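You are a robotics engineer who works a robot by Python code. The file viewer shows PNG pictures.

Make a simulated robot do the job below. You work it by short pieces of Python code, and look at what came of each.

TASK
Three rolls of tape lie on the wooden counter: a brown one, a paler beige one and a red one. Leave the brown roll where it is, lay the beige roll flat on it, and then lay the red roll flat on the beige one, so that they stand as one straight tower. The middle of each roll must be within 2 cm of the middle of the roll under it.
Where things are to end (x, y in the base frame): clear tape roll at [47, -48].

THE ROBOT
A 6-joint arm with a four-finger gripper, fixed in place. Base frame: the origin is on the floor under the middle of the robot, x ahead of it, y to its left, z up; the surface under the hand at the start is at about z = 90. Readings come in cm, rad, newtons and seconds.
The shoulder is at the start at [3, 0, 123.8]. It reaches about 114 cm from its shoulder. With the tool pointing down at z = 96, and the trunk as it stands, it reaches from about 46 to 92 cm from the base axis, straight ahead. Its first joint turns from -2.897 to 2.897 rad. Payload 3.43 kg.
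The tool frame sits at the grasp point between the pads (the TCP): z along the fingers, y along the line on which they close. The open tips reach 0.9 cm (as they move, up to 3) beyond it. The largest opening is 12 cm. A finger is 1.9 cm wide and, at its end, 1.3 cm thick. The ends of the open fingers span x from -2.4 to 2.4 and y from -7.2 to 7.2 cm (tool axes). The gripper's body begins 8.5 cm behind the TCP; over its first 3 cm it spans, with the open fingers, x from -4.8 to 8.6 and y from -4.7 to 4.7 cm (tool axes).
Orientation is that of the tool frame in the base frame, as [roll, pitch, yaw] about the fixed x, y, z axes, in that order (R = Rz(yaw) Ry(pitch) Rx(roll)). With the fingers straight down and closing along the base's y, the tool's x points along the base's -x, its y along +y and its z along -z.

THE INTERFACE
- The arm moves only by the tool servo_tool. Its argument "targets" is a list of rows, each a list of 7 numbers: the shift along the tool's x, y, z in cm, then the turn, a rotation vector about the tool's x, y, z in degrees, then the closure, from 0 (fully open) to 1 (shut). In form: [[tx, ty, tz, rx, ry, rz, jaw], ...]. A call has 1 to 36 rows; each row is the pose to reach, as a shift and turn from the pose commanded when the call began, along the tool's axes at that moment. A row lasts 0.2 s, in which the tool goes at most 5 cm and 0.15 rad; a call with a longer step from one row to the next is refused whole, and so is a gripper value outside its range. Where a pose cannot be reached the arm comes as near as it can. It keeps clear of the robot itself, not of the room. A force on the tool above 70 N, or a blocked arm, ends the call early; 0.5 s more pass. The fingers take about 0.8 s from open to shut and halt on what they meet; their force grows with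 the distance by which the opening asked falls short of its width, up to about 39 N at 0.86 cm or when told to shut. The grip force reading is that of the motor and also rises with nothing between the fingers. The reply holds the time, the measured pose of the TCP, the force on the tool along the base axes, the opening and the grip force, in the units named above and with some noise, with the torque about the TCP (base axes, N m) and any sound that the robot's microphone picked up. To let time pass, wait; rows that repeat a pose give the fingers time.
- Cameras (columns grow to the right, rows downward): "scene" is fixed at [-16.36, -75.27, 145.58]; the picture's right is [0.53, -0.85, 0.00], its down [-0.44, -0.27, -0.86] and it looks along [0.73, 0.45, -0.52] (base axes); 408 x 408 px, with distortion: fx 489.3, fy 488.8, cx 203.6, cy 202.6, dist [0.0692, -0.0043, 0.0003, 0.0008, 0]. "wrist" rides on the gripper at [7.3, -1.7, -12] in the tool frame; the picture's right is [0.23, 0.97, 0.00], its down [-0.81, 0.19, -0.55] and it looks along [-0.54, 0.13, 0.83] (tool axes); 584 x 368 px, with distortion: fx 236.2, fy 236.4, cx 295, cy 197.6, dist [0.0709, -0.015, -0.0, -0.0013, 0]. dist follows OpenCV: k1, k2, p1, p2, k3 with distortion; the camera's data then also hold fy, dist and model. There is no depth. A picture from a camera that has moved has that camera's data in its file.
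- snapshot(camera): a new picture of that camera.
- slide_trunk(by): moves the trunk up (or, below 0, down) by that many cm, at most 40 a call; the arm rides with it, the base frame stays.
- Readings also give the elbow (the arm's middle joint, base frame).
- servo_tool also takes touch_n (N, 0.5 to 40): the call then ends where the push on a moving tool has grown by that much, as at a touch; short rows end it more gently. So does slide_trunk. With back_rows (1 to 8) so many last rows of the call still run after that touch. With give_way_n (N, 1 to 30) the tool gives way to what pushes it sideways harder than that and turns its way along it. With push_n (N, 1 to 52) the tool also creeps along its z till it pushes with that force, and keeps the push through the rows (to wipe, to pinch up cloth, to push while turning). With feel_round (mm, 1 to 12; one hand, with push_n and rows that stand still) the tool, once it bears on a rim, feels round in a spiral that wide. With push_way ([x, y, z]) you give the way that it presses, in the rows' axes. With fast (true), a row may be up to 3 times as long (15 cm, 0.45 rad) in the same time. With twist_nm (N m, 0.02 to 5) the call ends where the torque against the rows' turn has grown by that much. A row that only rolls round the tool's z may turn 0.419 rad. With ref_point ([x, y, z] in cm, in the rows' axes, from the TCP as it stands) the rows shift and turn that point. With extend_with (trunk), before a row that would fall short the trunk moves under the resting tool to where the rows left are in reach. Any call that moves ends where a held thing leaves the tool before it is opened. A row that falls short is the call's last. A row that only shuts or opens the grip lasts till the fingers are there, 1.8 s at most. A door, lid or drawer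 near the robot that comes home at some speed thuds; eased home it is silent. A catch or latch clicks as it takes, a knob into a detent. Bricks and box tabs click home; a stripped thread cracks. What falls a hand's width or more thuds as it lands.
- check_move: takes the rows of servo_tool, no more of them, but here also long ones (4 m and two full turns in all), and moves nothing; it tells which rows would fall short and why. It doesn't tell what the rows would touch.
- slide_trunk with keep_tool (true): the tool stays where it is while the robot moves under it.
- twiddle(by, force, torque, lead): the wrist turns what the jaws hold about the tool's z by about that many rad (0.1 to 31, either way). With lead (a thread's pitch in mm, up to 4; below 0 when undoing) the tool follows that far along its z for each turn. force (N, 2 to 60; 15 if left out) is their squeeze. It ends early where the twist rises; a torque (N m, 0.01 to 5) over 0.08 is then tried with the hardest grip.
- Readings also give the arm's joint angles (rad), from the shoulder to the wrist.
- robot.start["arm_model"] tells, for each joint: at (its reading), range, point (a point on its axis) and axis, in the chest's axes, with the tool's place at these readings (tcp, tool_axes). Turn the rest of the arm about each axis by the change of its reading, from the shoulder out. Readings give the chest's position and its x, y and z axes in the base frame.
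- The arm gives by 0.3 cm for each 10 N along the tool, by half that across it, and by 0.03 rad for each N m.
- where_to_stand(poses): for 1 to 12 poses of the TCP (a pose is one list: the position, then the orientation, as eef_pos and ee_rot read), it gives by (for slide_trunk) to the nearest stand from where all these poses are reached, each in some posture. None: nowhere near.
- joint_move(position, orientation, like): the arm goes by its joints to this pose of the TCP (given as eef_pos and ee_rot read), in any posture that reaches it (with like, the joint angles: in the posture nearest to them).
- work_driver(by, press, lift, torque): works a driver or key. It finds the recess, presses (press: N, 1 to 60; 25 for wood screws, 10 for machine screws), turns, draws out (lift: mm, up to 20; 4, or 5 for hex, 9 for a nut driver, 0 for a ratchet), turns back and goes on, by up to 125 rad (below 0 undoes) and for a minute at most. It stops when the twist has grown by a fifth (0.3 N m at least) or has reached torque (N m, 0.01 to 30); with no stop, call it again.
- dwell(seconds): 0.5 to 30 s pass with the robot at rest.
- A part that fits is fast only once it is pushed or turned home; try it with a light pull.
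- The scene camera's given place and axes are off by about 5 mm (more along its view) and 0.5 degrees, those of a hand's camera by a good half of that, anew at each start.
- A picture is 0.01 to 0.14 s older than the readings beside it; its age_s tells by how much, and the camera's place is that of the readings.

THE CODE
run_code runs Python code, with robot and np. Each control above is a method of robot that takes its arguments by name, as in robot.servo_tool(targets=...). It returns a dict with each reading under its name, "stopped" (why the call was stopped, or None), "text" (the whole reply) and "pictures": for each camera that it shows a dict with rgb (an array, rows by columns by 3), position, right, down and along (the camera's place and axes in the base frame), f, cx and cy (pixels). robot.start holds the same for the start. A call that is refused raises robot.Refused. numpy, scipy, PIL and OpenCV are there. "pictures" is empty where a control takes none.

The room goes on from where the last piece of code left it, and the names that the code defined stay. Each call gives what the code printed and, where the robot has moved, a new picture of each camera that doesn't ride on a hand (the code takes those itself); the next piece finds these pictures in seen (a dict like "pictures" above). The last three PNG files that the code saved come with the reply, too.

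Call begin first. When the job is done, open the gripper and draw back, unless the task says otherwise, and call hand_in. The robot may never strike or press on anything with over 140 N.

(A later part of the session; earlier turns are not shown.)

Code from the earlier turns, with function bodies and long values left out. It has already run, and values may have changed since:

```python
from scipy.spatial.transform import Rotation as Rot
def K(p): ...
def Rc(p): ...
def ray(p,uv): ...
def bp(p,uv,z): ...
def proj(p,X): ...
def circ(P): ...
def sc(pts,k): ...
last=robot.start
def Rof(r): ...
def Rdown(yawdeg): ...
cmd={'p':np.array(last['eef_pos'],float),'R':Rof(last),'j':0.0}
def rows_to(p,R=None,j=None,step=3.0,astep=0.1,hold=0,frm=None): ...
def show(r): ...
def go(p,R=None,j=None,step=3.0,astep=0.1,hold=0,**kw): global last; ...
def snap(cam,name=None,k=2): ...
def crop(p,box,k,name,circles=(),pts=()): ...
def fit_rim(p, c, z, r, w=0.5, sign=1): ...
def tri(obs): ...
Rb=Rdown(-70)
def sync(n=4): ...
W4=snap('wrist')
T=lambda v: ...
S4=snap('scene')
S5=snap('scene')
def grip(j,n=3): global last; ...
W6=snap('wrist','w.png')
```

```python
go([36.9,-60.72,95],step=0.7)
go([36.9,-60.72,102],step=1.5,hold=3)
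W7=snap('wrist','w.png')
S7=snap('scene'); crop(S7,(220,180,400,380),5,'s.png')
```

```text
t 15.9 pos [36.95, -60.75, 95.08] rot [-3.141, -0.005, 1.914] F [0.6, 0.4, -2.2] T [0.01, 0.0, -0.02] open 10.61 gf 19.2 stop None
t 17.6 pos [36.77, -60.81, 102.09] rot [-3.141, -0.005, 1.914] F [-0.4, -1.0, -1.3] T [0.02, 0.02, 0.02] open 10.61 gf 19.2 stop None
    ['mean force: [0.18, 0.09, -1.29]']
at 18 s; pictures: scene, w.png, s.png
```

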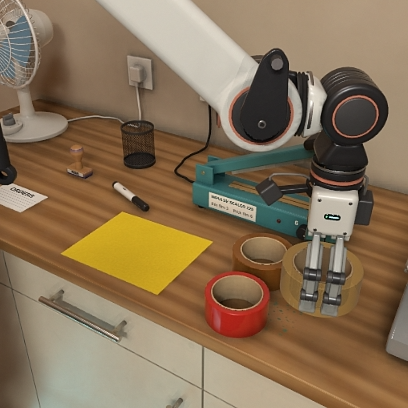

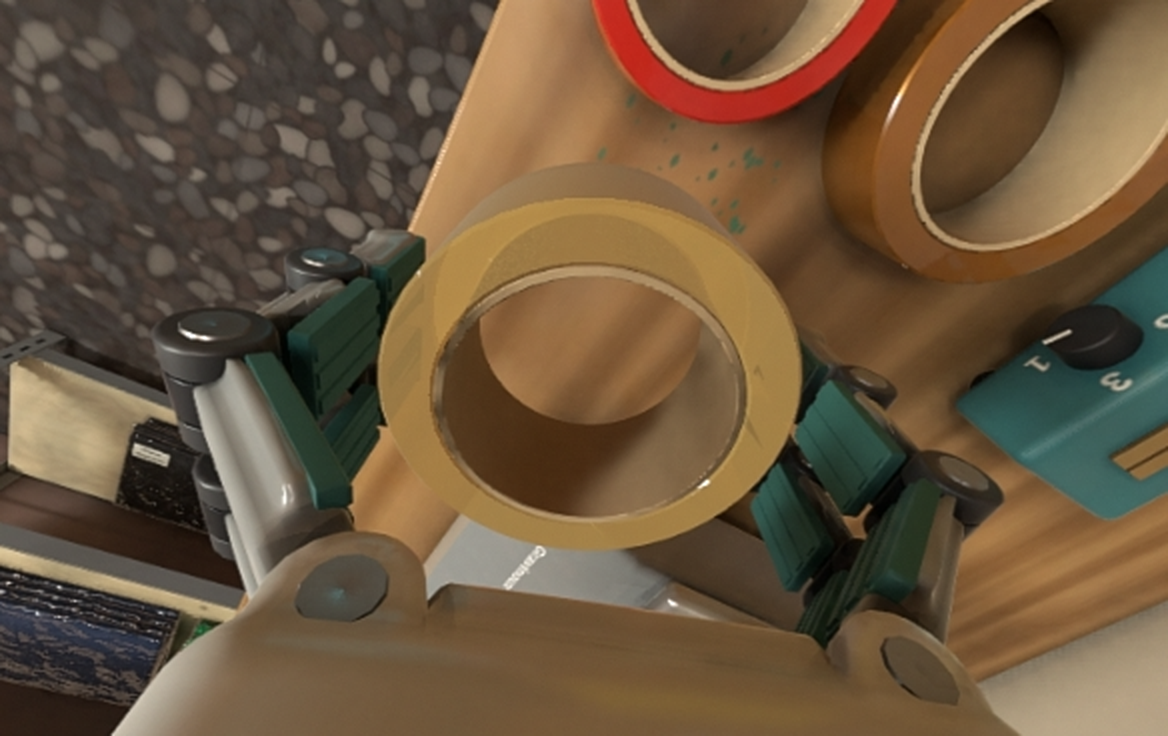

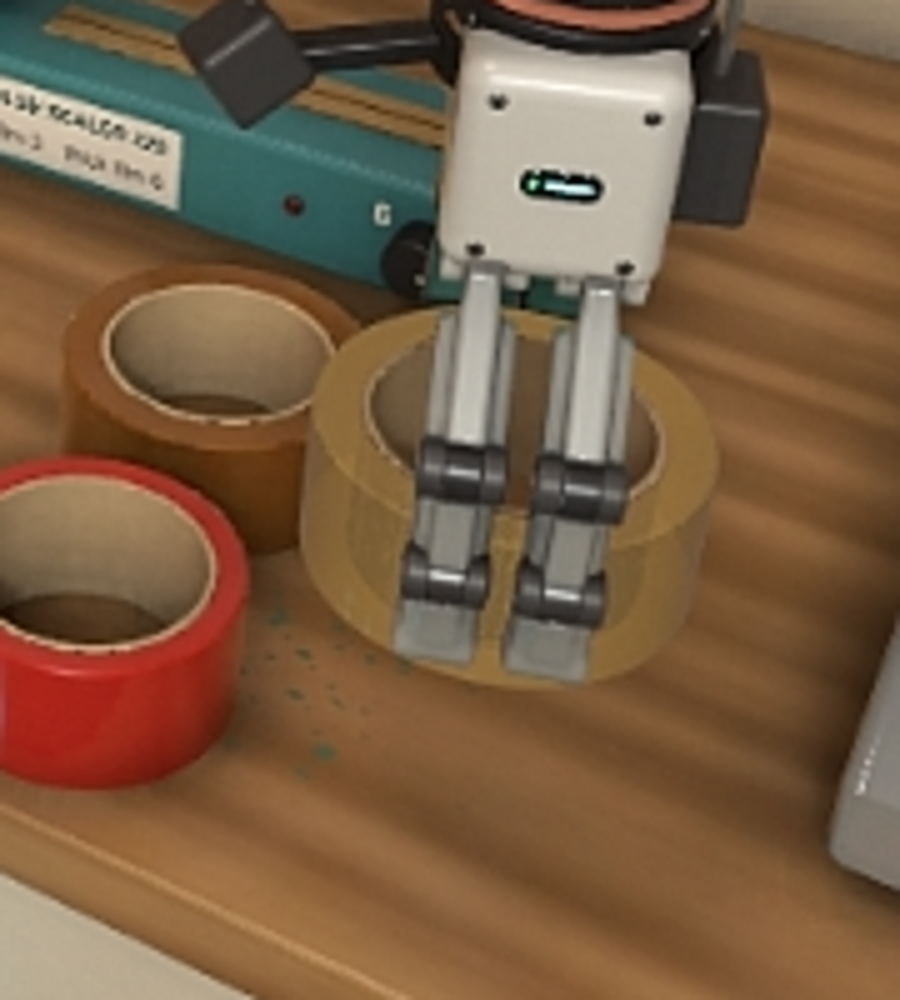

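```python
Rp=Rdown(-55)
go([46.85,-47.95,102],Rp,step=2,hold=2)
go([46.85,-47.95,99.3],Rp,step=1,hold=2)
W8=snap('wrist','w.png')
S8=snap('scene'); crop(S8,(190,150,350,330),6,'s.png')
z=last['eef_pos'][2]+2.0
print('held',fit_rim(W8,last['eef_pos'][:2],z,3.87,0.4)[:4])
print('held at grip',fit_rim(W6,(36.9,-60.7),95.05,3.87,0.4)[:4])
print('held scene',fit_rim(S8,last['eef_pos'][:2],z,3.87,0.5)[:4])
```

```text
t 20.0 pos [46.92, -48.12, 102.16] rot [-3.141, -0.001, 2.18] F [0.1, -0.6, -3.1] T [0.05, -0.02, 0.0] open 10.61 gf 19.6 stop None
    ['mean force: [0.24, 0.41, -2.21]']
t 21.2 pos [46.98, -48.16, 99.5] rot [-3.141, -0.001, 2.18] F [-0.2, 0.7, -2.0] T [0.0, 0.03, 0.01] open 10.61 gf 19.7 stop None
    ['mean force: [-0.27, -0.14, -2.55]']
held (array([ 46.86, -48.13]), np.float64(4.0), np.float64(0.036), 50)
held at grip (array([ 36.95, -60.63]), np.float64(3.84), np.float64(0.058), 47)
held scene (array([ 46.59, -48.24]), np.float64(3.81), np.float64(0.063), 33)
at 21 s; pictures: scene, w.png, s.png
```

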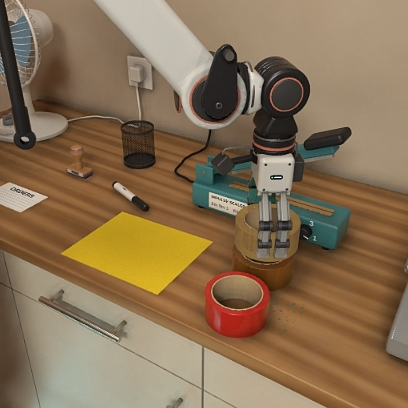

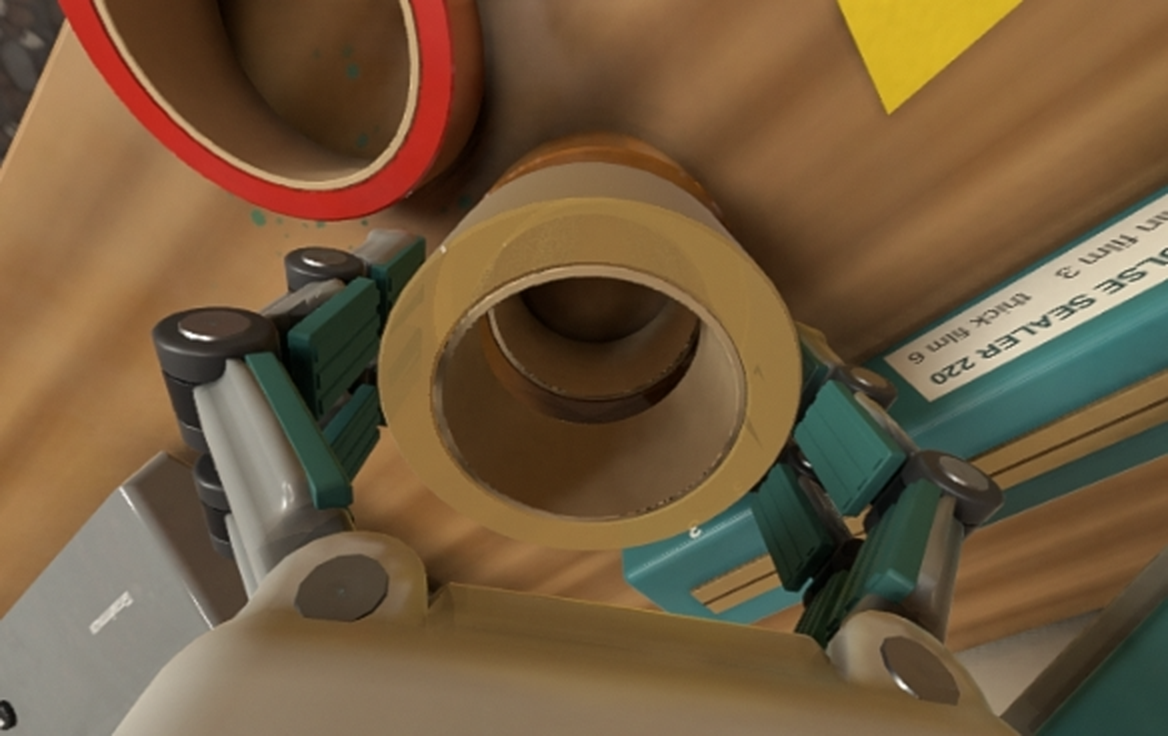

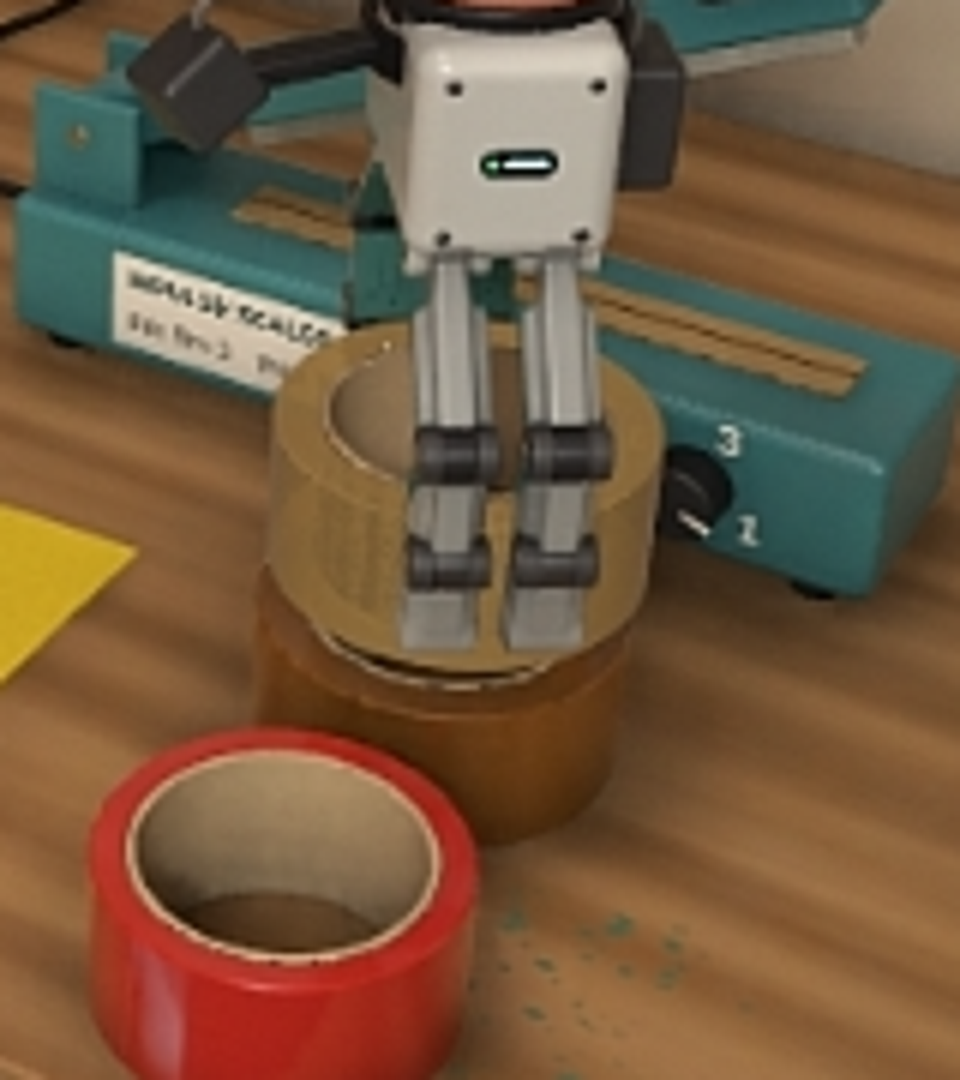

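```python
go([46.75,-47.68,98.7],Rp,step=0.5,hold=1)
go([46.75,-47.68,97.0],Rp,step=0.15,touch_n=3)
r=robot.dwell(seconds=0.6); show(r)
W9=snap('wrist','w.png')
S9=snap('scene'); crop(S9,(190,150,350,330),6,'s.png')
```

```text
t 22.1 pos [46.9, -47.79, 98.88] rot [3.14, -0.001, 2.178] F [0.0, 0.2, -1.1] T [0.03, 0.06, 0.0] open 10.61 gf 18.6 stop None
t 24.6 pos [46.9, -48.02, 97.66] rot [-3.141, 0.0, 2.181] F [-0.1, 0.5, 0.5] T [0.08, -0.06, 0.03] open 10.61 gf 19.0 stop stopped in row 10: the force on the tool changed by as much as was asked; the commanded pose now lies on the row's line, as far along as the tool got
    ["stopped in row 10: the force on the tool changed by as much as was asked; the commanded pose now lies on the row's line, as far along as the tool got"]
t 25.1 pos [46.9, -48.02, 97.66] rot [-3.141, 0.0, 2.181] F [0.2, -0.1, -1.1] T [-0.01, 0.05, 0.01] open 10.61 gf 19.6 stop None
    ['mean force: [-0.1, -0.05, -0.93]']
at 25 s; pictures: scene, w.png, s.png
```

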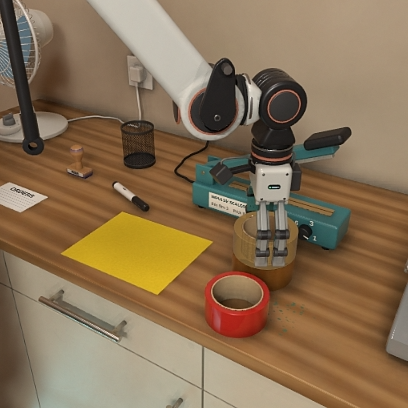

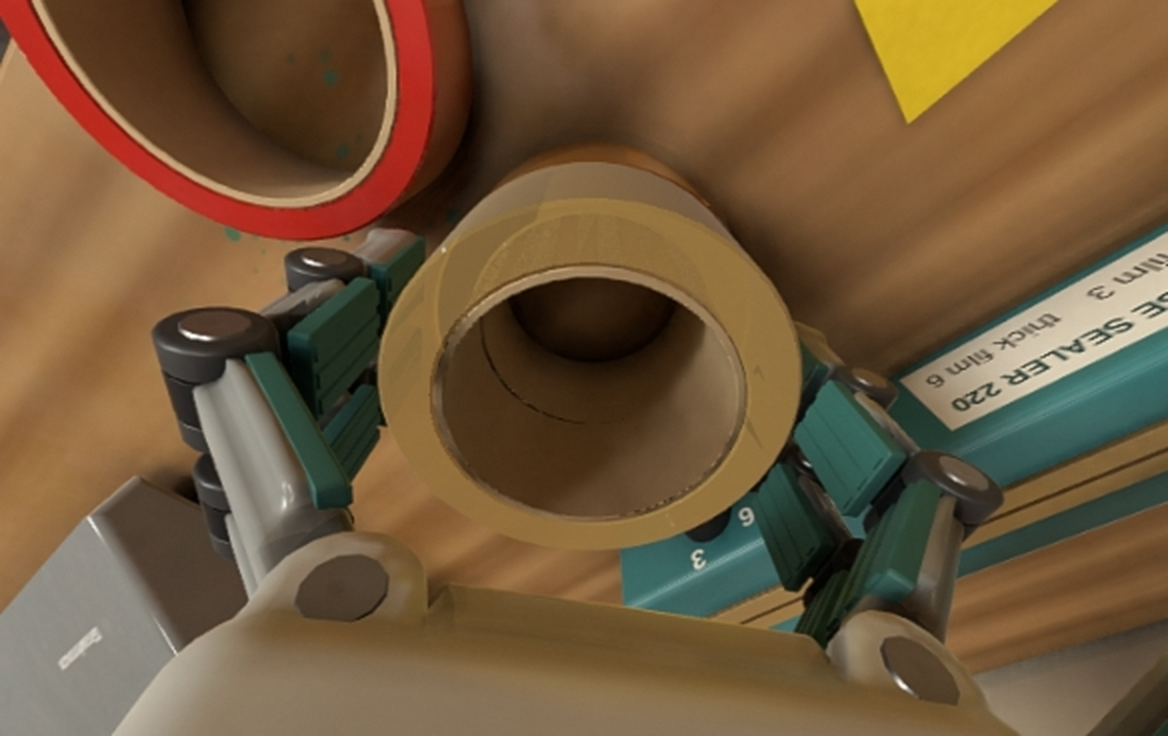

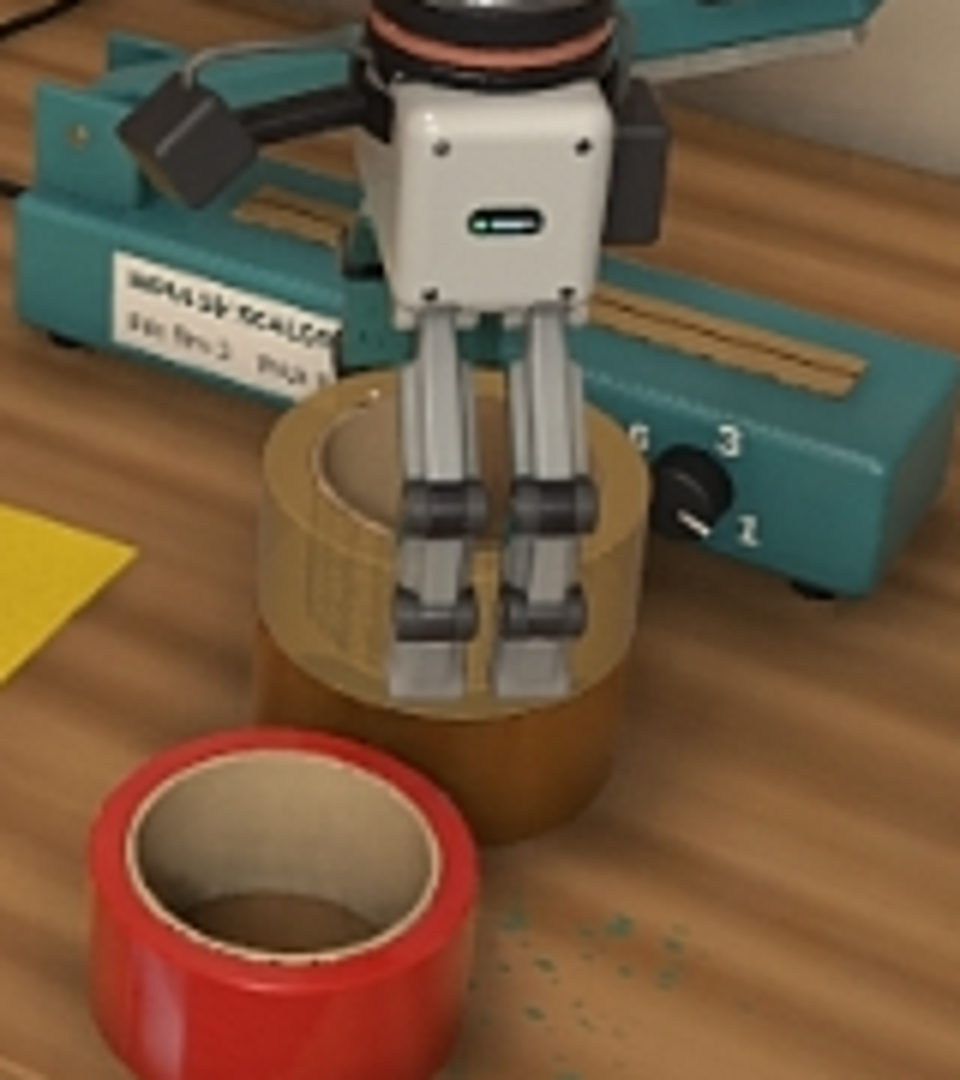

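```python
go(cmd['p']+[0,0,-0.08],hold=1)
grip(0.0,4)
go(cmd['p']+[0,0,5],step=0.7,touch_n=5)
go([cmd['p'][0],cmd['p'][1],110],step=2,hold=1)
W10=snap('wrist','w.png')
S10=snap('scene'); crop(S10,(190,150,350,350),5,'s.png')
print('beige scene',fit_rim(S10,(46.8,-48),99.8,3.87,0.5)[:4])
print('beige wrist',fit_rim(W10,(46.8,-48),99.8,3.87,0.5)[:4])
print('red scene',fit_rim(S10,(34.9,-49.2),95,3.87,0.5)[:4])
```

```text
t 25.8 pos [46.84, -47.78, 97.83] rot [-3.141, 0.0, 2.178] F [-1.0, 0.1, -0.2] T [-0.04, 0.03, -0.04] open 10.61 gf 19.0 stop None
t 27.8 pos [46.73, -47.78, 97.7] rot [-3.14, -0.005, 2.178] F [0.1, 0.3, 0.6] T [0.03, -0.01, 0.01] open 11.99 gf 0.1 stop None
    ['mean force: [0.13, 0.42, -0.16]']
t 30.1 pos [46.8, -47.79, 102.77] rot [-3.14, -0.005, 2.178] F [-0.1, 0.0, -0.1] T [-0.02, 0.01, 0.0] open 11.99 gf 0.0 stop None
t 31.5 pos [46.83, -48.02, 110.18] rot [-3.14, -0.005, 2.178] F [0.6, -0.6, -0.1] T [0.04, 0.0, 0.02] open 11.99 gf 0.0 stop None
beige scene (array([ 46.64, -47.99]), np.float64(3.86), np.float64(0.026), 48)
beige wrist (array([ 46.75, -47.77]), np.float64(3.85), np.float64(0.024), 61)
red scene (array([ 34.92, -49.17]), np.float64(3.86), np.float64(0.028), 69)
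at 31 s; pictures: scene, w.png, s.png
```

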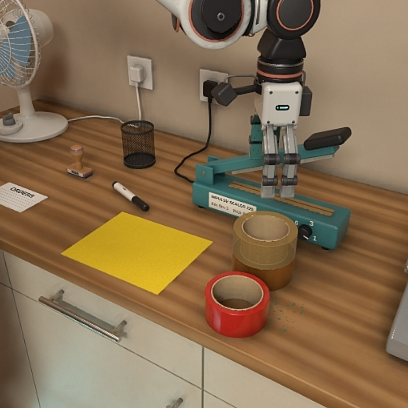

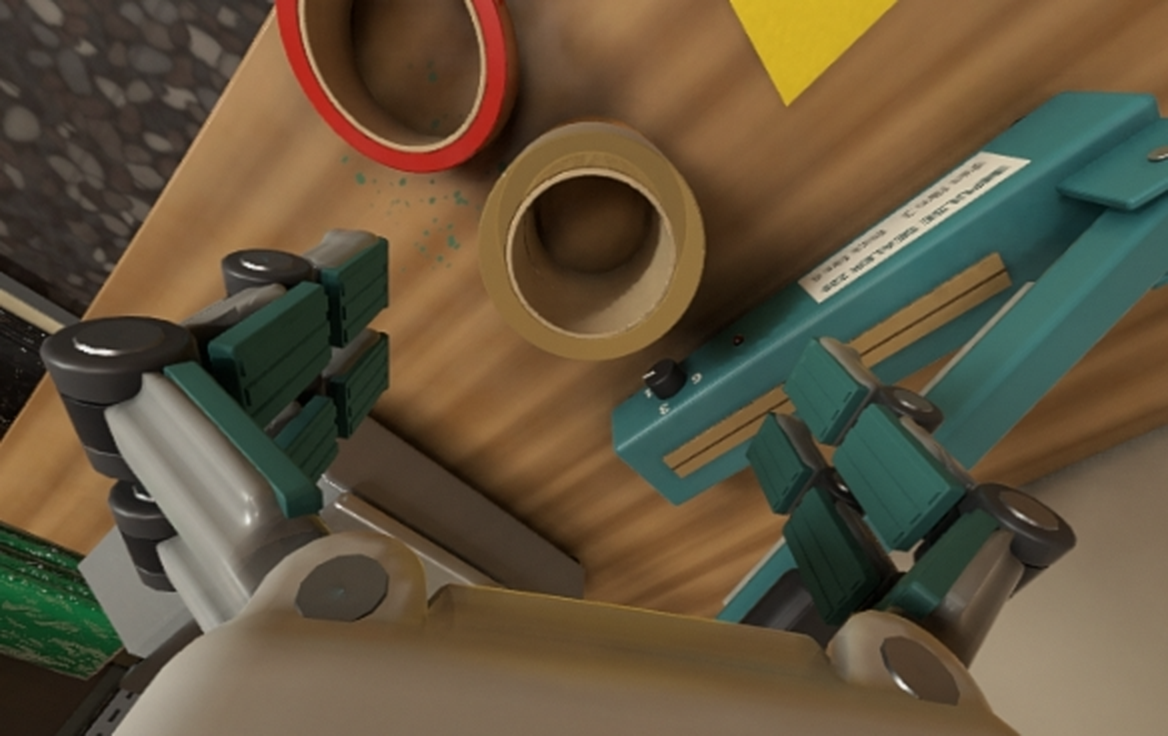

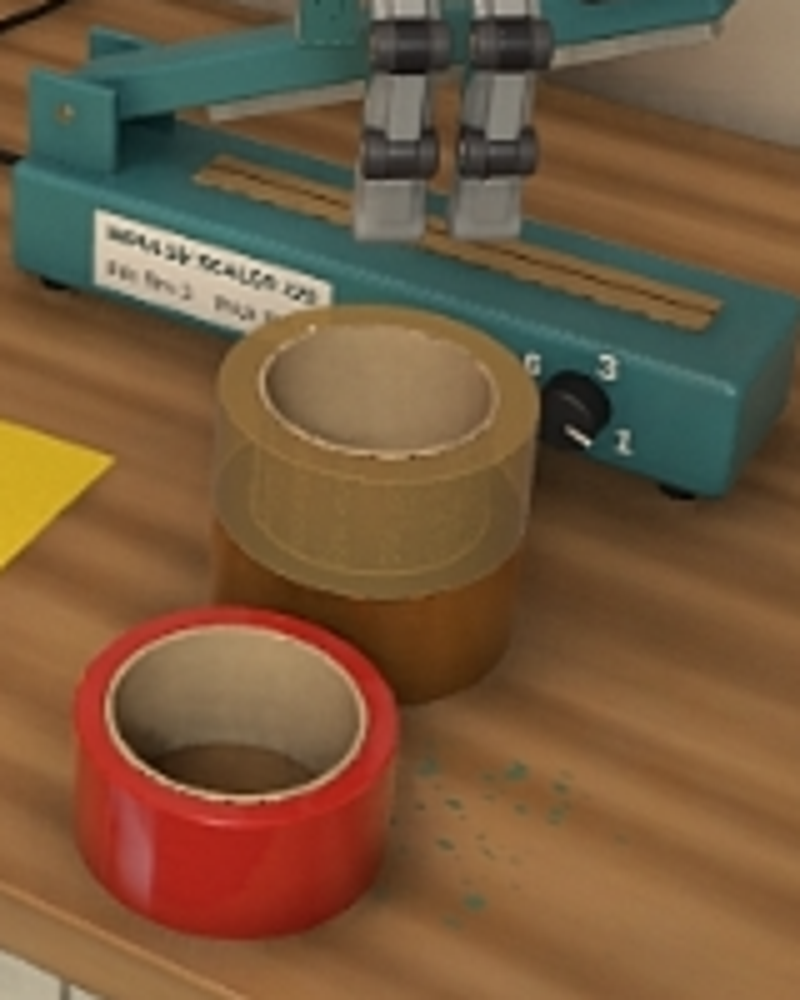

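```python
Rr=Rdown(6)
rows,_,_=rows_to([34.95,-49.15,92.8],Rr); print(robot.check_move(targets=rows)['text'])
go([34.95,-49.15,110],Rr,step=2,hold=1)
go([34.95,-49.15,103],Rr,step=1.5,hold=1)
W11=snap('wrist'); print(fit_rim(W11,(34.9,-49.2),95,3.87,0.5)[:4])
go([34.95,-49.15,97.2],Rr,step=0.6,hold=2,touch_n=5)
W12=snap('wrist','w.png'); print(fit_rim(W12,(34.9,-49.2),95,3.87,0.4)[:4])
S12=snap('scene'); crop(S12,(170,150,350,350),5,'s.png')
```

```text
every row is in reach
t 34.3 pos [34.79, -49.11, 110.12] rot [-3.141, 0.001, -3.037] F [-0.3, -0.2, 0.2] T [0.0, 0.0, -0.03] open 11.99 gf 0.1 stop None
t 35.6 pos [34.84, -49.13, 103.1] rot [-3.141, -0.001, -3.041] F [0.5, 0.1, -0.9] T [0.0, -0.02, -0.01] open 11.99 gf 0.1 stop None
(array([ 34.73, -49.41]), np.float64(3.89), np.float64(0.025), 60)
t 38.4 pos [34.96, -48.93, 97.39] rot [3.14, -0.001, -3.041] F [0.9, 0.1, -0.4] T [-0.03, 0.03, 0.02] open 11.99 gf 0.1 stop None
    ['mean force: [0.13, 0.16, -0.56]']
(array([ 34.77, -49.31]), np.float64(3.8), np.float64(0.026), 50)
at 38 s; pictures: scene, w.png, s.png
```

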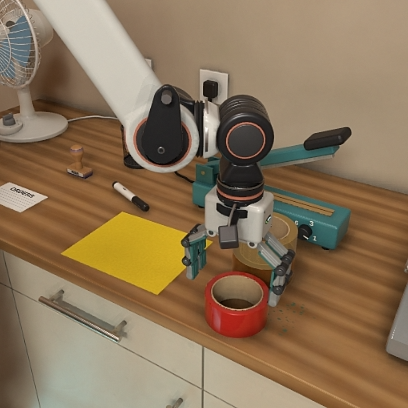

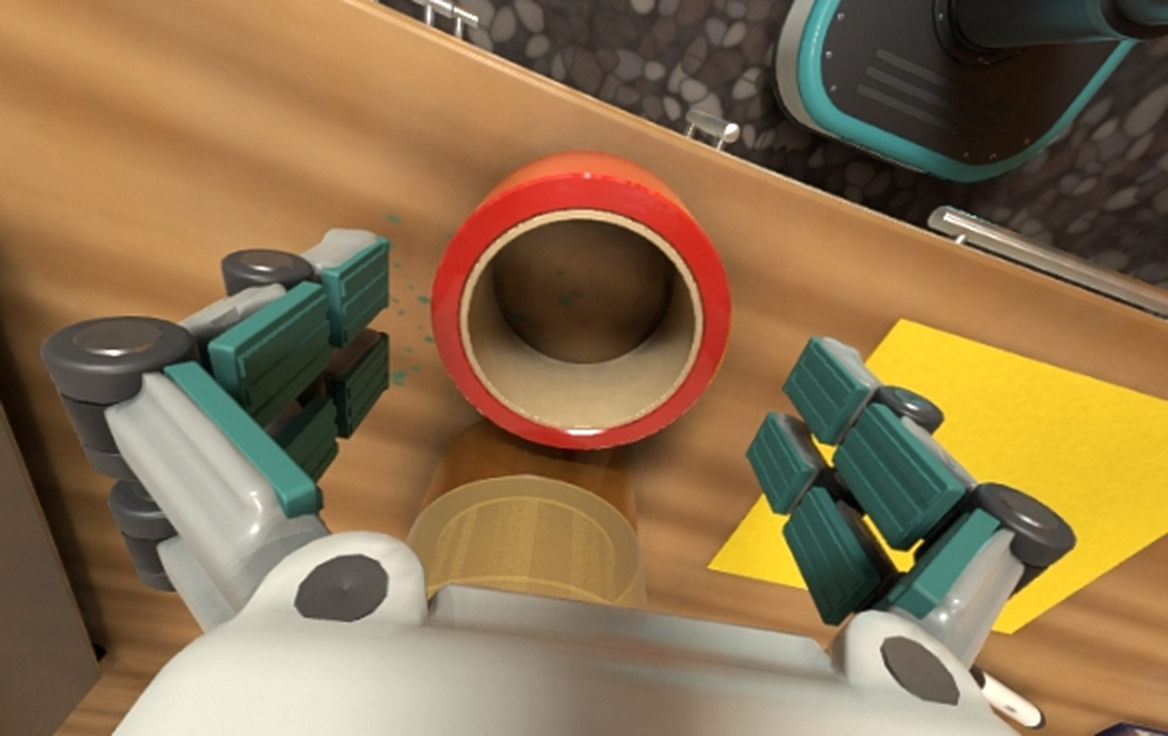

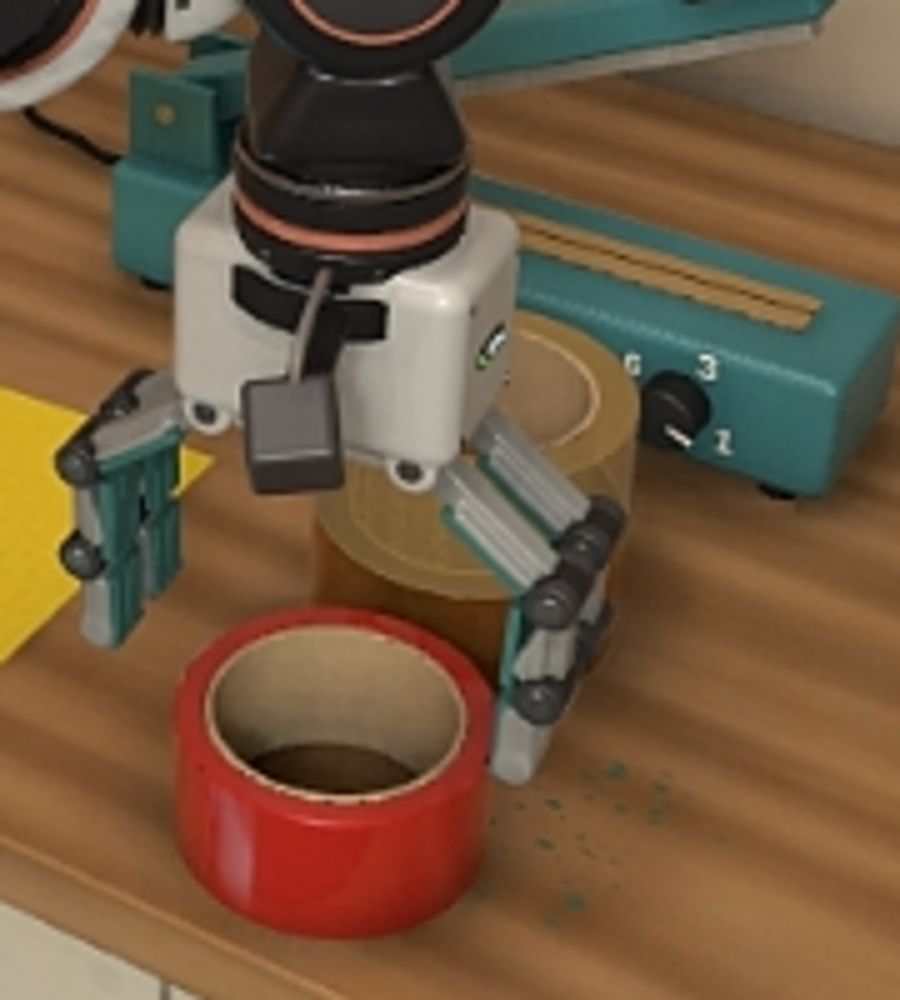

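```python
go([34.87,-49.48,96.8],Rr,step=0.6)
r=go([34.87,-49.48,93.0],Rr,step=0.6,hold=2,touch_n=4)
if not r['stopped']:
    grip(0.225,3)
W13=snap('wrist','w.png'); print(fit_rim(W13,(34.9,-49.3),95,3.87,0.4)[:4])
S13=snap('scene'); crop(S13,(170,150,350,350),5,'s.png')
```

```text
t 39.0 pos [34.69, -49.42, 96.91] rot [3.14, -0.001, -3.041] F [-1.1, 0.7, 0.1] T [0.0, -0.03, 0.01] open 11.99 gf 0.0 stop None
t 41.1 pos [34.75, -49.2, 93.17] rot [3.14, -0.001, -3.041] F [-0.1, -0.1, 0.4] T [0.0, 0.01, -0.02] open 11.99 gf 0.1 stop None
    ['mean force: [-0.26, -0.39, 0.18]']
t 43.1 pos [34.72, -49.21, 93.17] rot [3.139, -0.005, -3.041] F [0.5, -0.2, 0.0] T [-0.05, -0.02, -0.01] open 9.77 gf 18.2 stop None
    ['mean force: [-0.22, -0.12, -0.18]']
(array([ 34.72, -49.23]), np.float64(3.84), np.float64(0.024), 54)
at 43 s; pictures: scene, w.png, s.png
```

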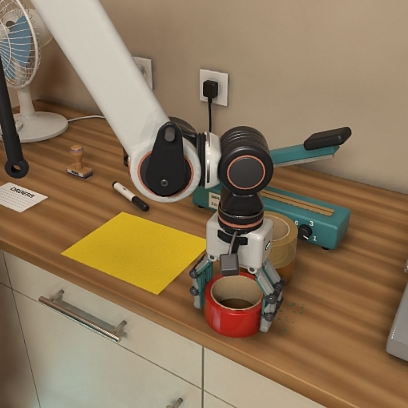

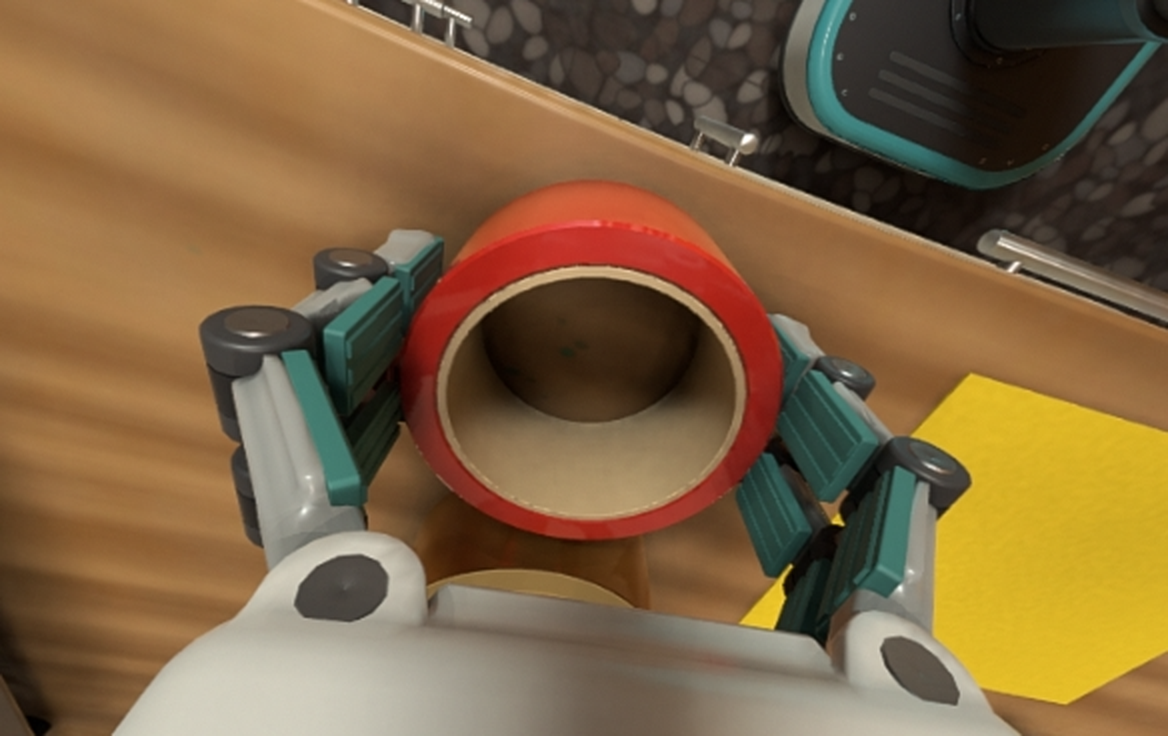

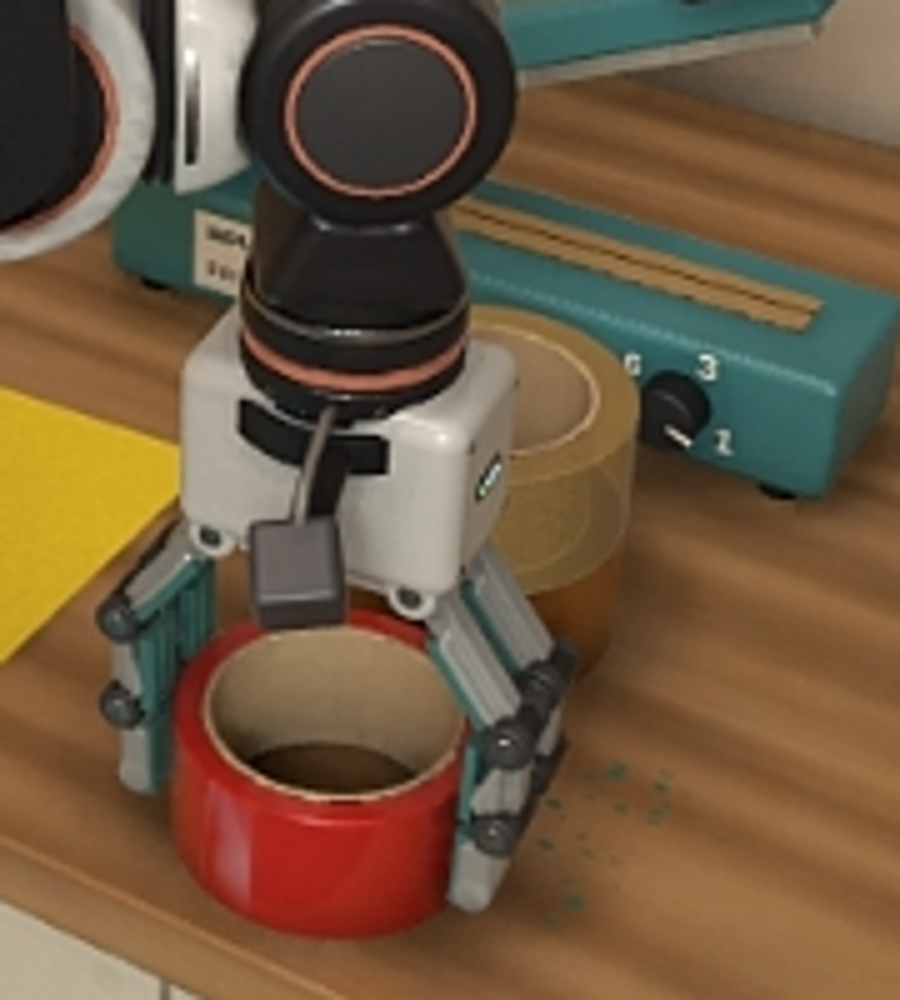

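```python
go([34.8,-49.48,95],Rr,step=0.7)
r=go([34.6,-49.48,106.5],Rr,step=1.5,hold=2)
Sa=snap('scene'); crop(Sa,(170,130,350,350),4,'s0.png')
if not r['stopped'] and 9.5<r['opening']<10 and r['gripper_force']>12:
    go([46.75,-47.85,106.5],Rr,step=1.5,hold=1)
    go([46.75,-47.85,104.0],Rr,step=0.6,hold=2,touch_n=4)
W14=snap('wrist','w.png'); print(fit_rim(W14,last['eef_pos'][:2],last['eef_pos'][2]+1.83,3.87,0.4)[:4])
S14=snap('scene'); crop(S14,(190,130,350,310),6,'s.png')
print(fit_rim(S14,last['eef_pos'][:2],last['eef_pos'][2]+1.83,3.87,0.5)[:4])
```

```text
t 44.2 pos [34.68, -49.28, 95.06] rot [3.138, -0.005, -3.041] F [0.4, -0.9, -1.8] T [-0.01, 0.0, 0.0] open 9.77 gf 18.3 stop None
t 46.2 pos [34.65, -49.37, 106.6] rot [3.138, -0.005, -3.041] F [-0.6, -0.8, -1.8] T [0.01, -0.01, 0.0] open 9.77 gf 18.5 stop None
    ['mean force: [-0.07, -0.2, -0.7]']
t 48.6 pos [46.57, -47.64, 106.59] rot [3.141, 0.006, -3.042] F [0.1, -1.1, -1.3] T [-0.01, 0.0, -0.02] open 9.77 gf 18.2 stop None
t 50.1 pos [46.67, -47.66, 104.1] rot [3.141, 0.006, -3.042] F [0.2, -0.5, -2.1] T [-0.02, -0.03, -0.03] open 9.77 gf 18.5 stop None
    ['mean force: [0.03, 0.07, -1.7]']
(array([ 46.67, -47.72]), np.float64(3.89), np.float64(0.03), 56)
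(array([ 46.45, -47.64]), np.float64(3.73), np.float64(0.044), 41)
at 50 s; pictures: scene, s0.png, w.png, s.png
```

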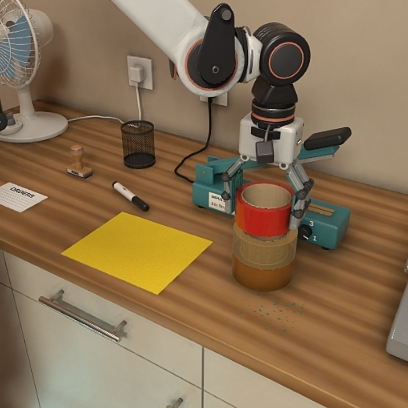

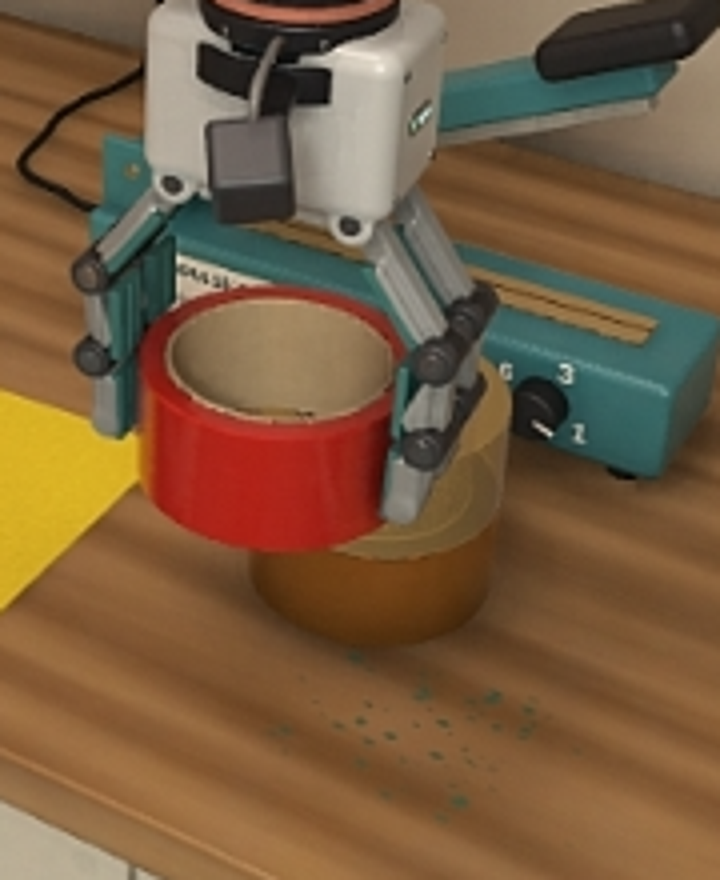

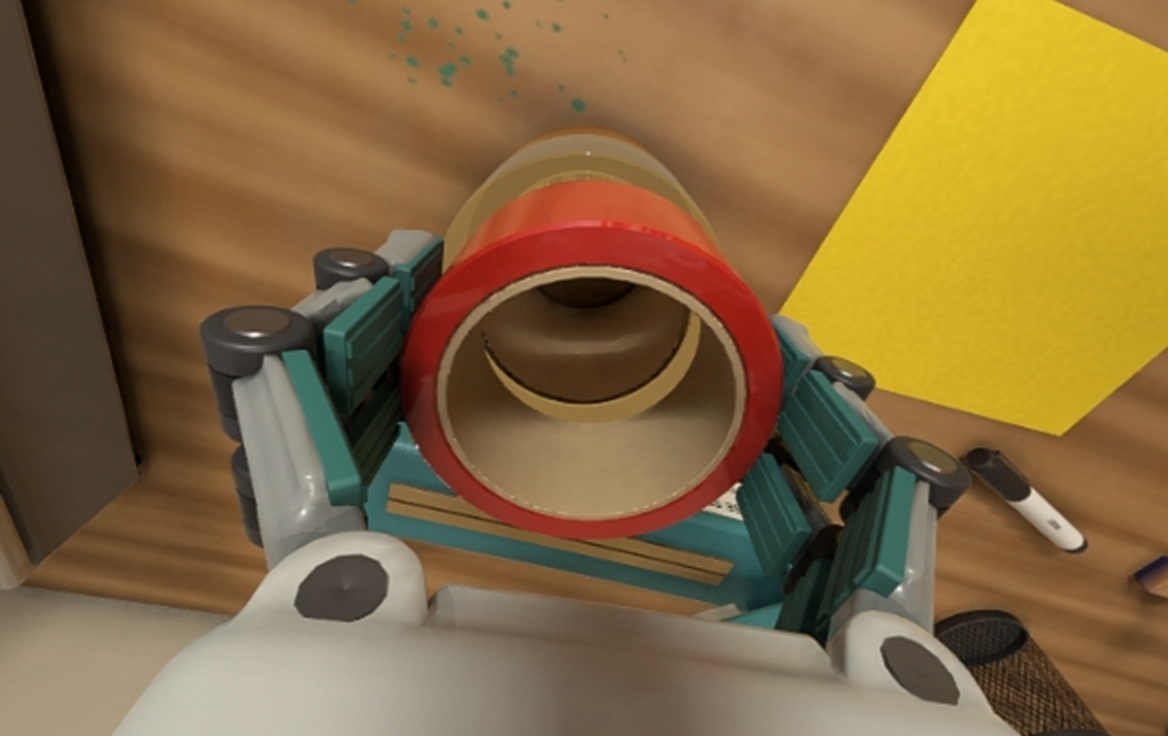

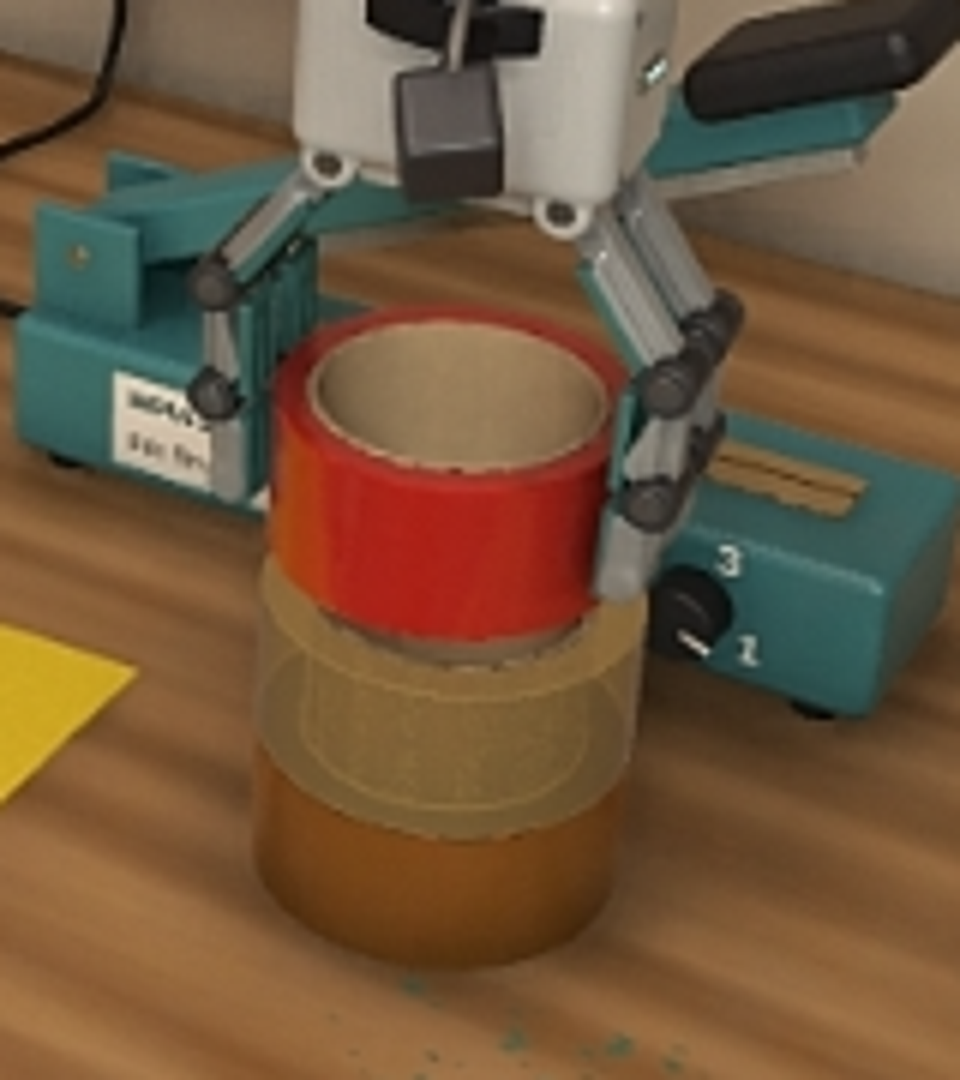

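```python
go([46.8,-48.1,103.5],Rr,step=0.5,hold=1)
go([46.8,-48.1,102.0],Rr,step=0.15,touch_n=3)
r=robot.dwell(seconds=0.6); show(r)
W15=snap('wrist','w.png')
S15=snap('scene'); crop(S15,(190,130,350,310),6,'s.png')
```

```text
t 50.8 pos [46.82, -48.02, 103.64] rot [3.141, 0.004, -3.042] F [-0.6, -0.4, -1.8] T [0.04, 0.0, -0.01] open 9.77 gf 18.8 stop None
t 52.8 pos [46.81, -47.97, 102.79] rot [3.139, 0.004, -3.042] F [0.1, 0.6, -0.8] T [0.03, 0.01, 0.01] open 9.77 gf 18.5 stop stopped in row 7: the force on the tool changed by as much as was asked; the commanded pose now lies on the row's line, as far along as the tool got
    ["stopped in row 7: the force on the tool changed by as much as was asked; the commanded pose now lies on the row's line, as far along as the tool got"]
t 53.4 pos [46.8, -47.97, 102.79] rot [3.139, 0.006, -3.042] F [-0.3, -0.2, -0.2] T [0.06, -0.01, -0.02] open 9.77 gf 18.5 stop None
    ['mean force: [-0.05, 0.09, -0.54]']
at 53 s; pictures: scene, w.png, s.png
```

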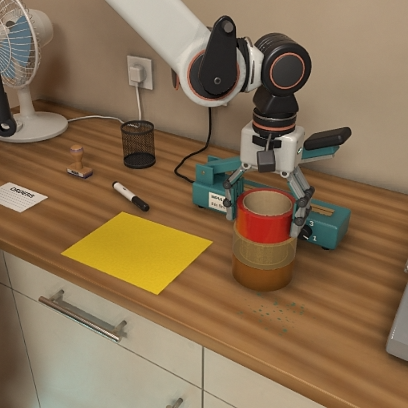

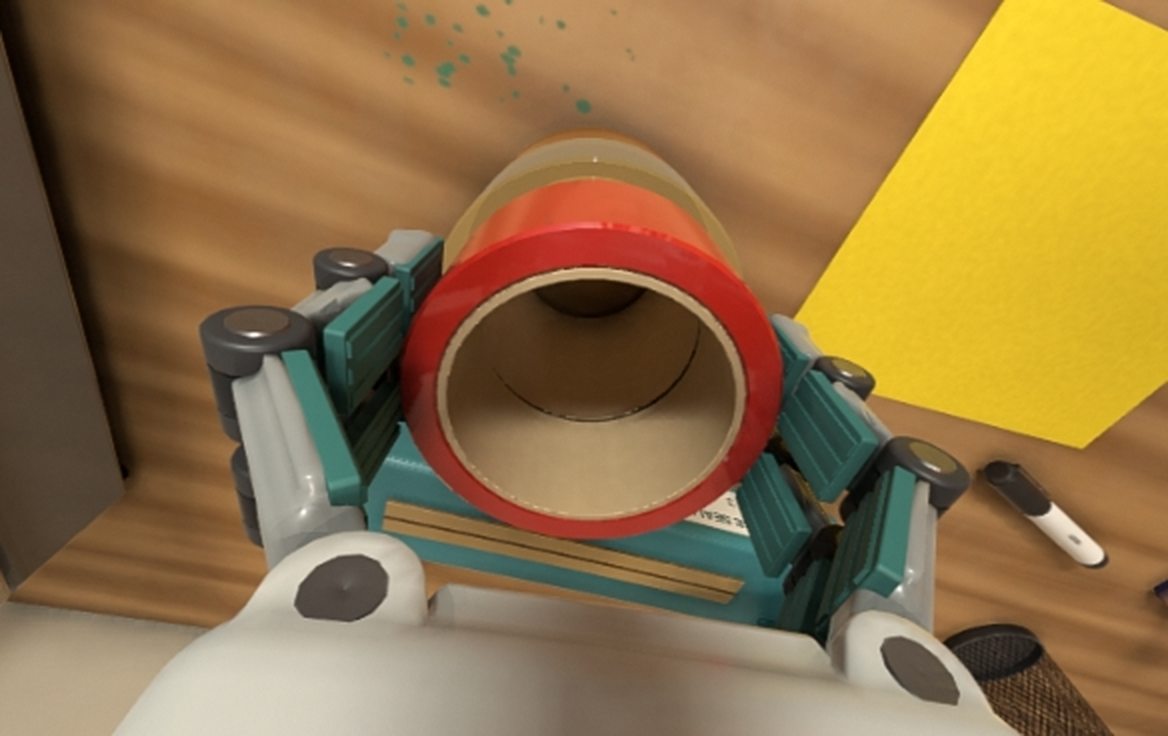

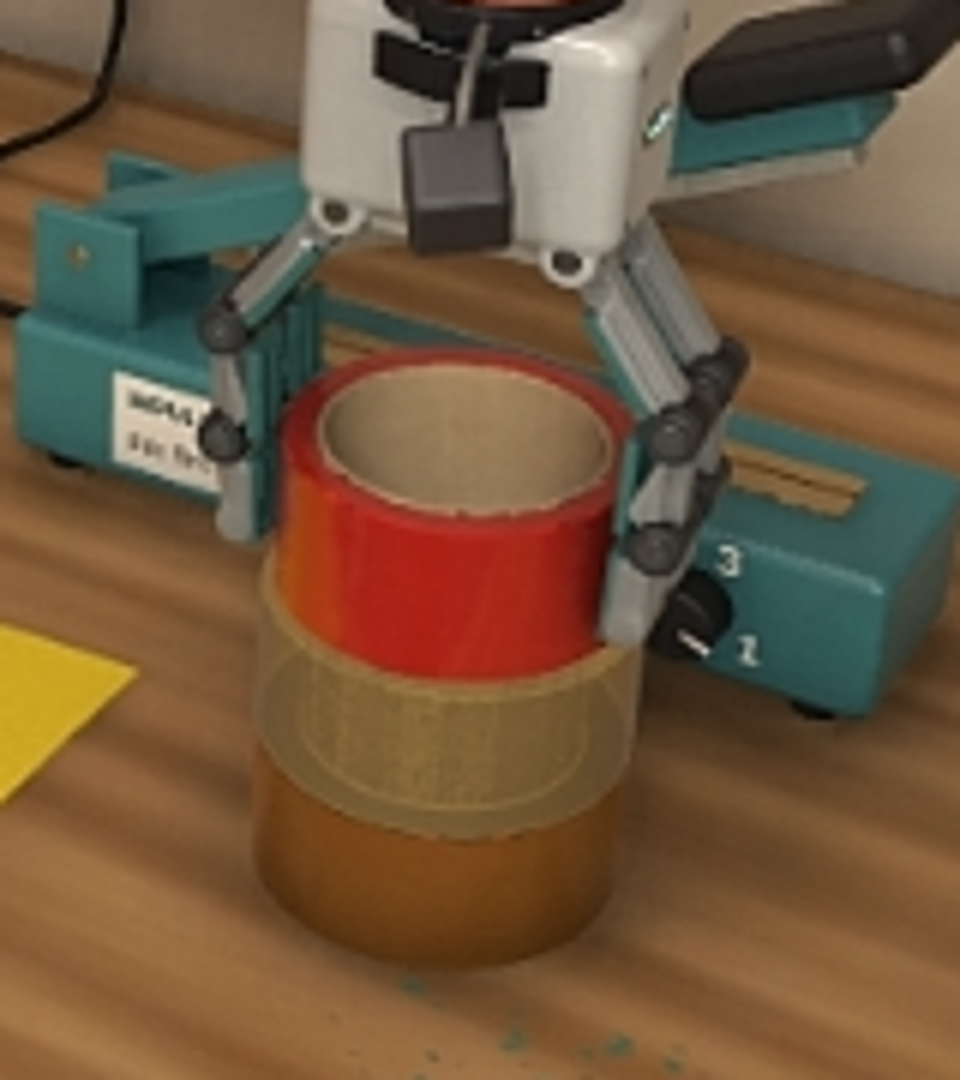

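```python
grip(0.0,5)
go(cmd['p']+[0,0,5],step=0.7,touch_n=5)
go([cmd['p'][0],cmd['p'][1],116],step=2,hold=1)
W16=snap('wrist'); print('red wrist',fit_rim(W16,(46.8,-48),104.6,3.87,0.5)[:4])
go([36,-40,124],Rdown(0),step=2.5,hold=1)
r=robot.dwell(seconds=2); show(r)
W17=snap('wrist','w.png'); print('red wrist',fit_rim(W17,(46.8,-48),104.6,3.87,0.5)[:4])
S17=snap('scene','s0.png',3); print('red scene',fit_rim(S17,(46.7,-48),104.6,3.87,0.5)[:4])
crop(S17,(190,150,350,310),6,'s.png',[(46.7,-47.95,z,5.33) for z in (90.2,95,99.8)]+[(46.7,-47.95,104.6,4.93)])
```

```text
t 56.0 pos [46.77, -47.99, 102.77] rot [3.141, 0.004, -3.042] F [-0.5, -1.1, 0.3] T [0.01, -0.01, 0.03] open 11.99 gf 0.1 stop None
    ['mean force: [-0.06, -0.08, 0.03]']
t 58.5 pos [46.7, -47.97, 107.79] rot [3.141, 0.004, -3.042] F [0.8, 0.4, -0.1] T [0.01, 0.01, -0.02] open 11.99 gf 0.0 stop None
t 59.9 pos [46.63, -47.9, 116.05] rot [3.141, 0.004, -3.042] F [0.5, -0.3, 0.3] T [-0.02, 0.0, 0.02] open 11.99 gf 0.1 stop None
red wrist (array([ 46.86, -48.02]), np.float64(3.87), np.float64(0.021), 62)
t 61.9 pos [35.97, -40.02, 124.11] rot [-3.14, -0.001, -3.14] F [0.9, -0.6, 0.3] T [0.03, 0.03, 0.01] open 11.99 gf 0.0 stop None
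t 63.9 pos [35.92, -39.99, 124.12] rot [-3.14, -0.001, -3.14] F [-0.4, -0.1, -0.5] T [-0.02, -0.03, 0.0] open 11.99 gf 0.1 stop None
    ['mean force: [-0.04, -0.12, 0.18]']
red wrist (array([ 46.57, -47.98]), np.float64(3.86), np.float64(0.025), 58)
red scene (array([ 46.62, -47.94]), np.float64(3.83), np.float64(0.043), 50)
at 64 s; pictures: scene, w.png, s0.png, s.png
```

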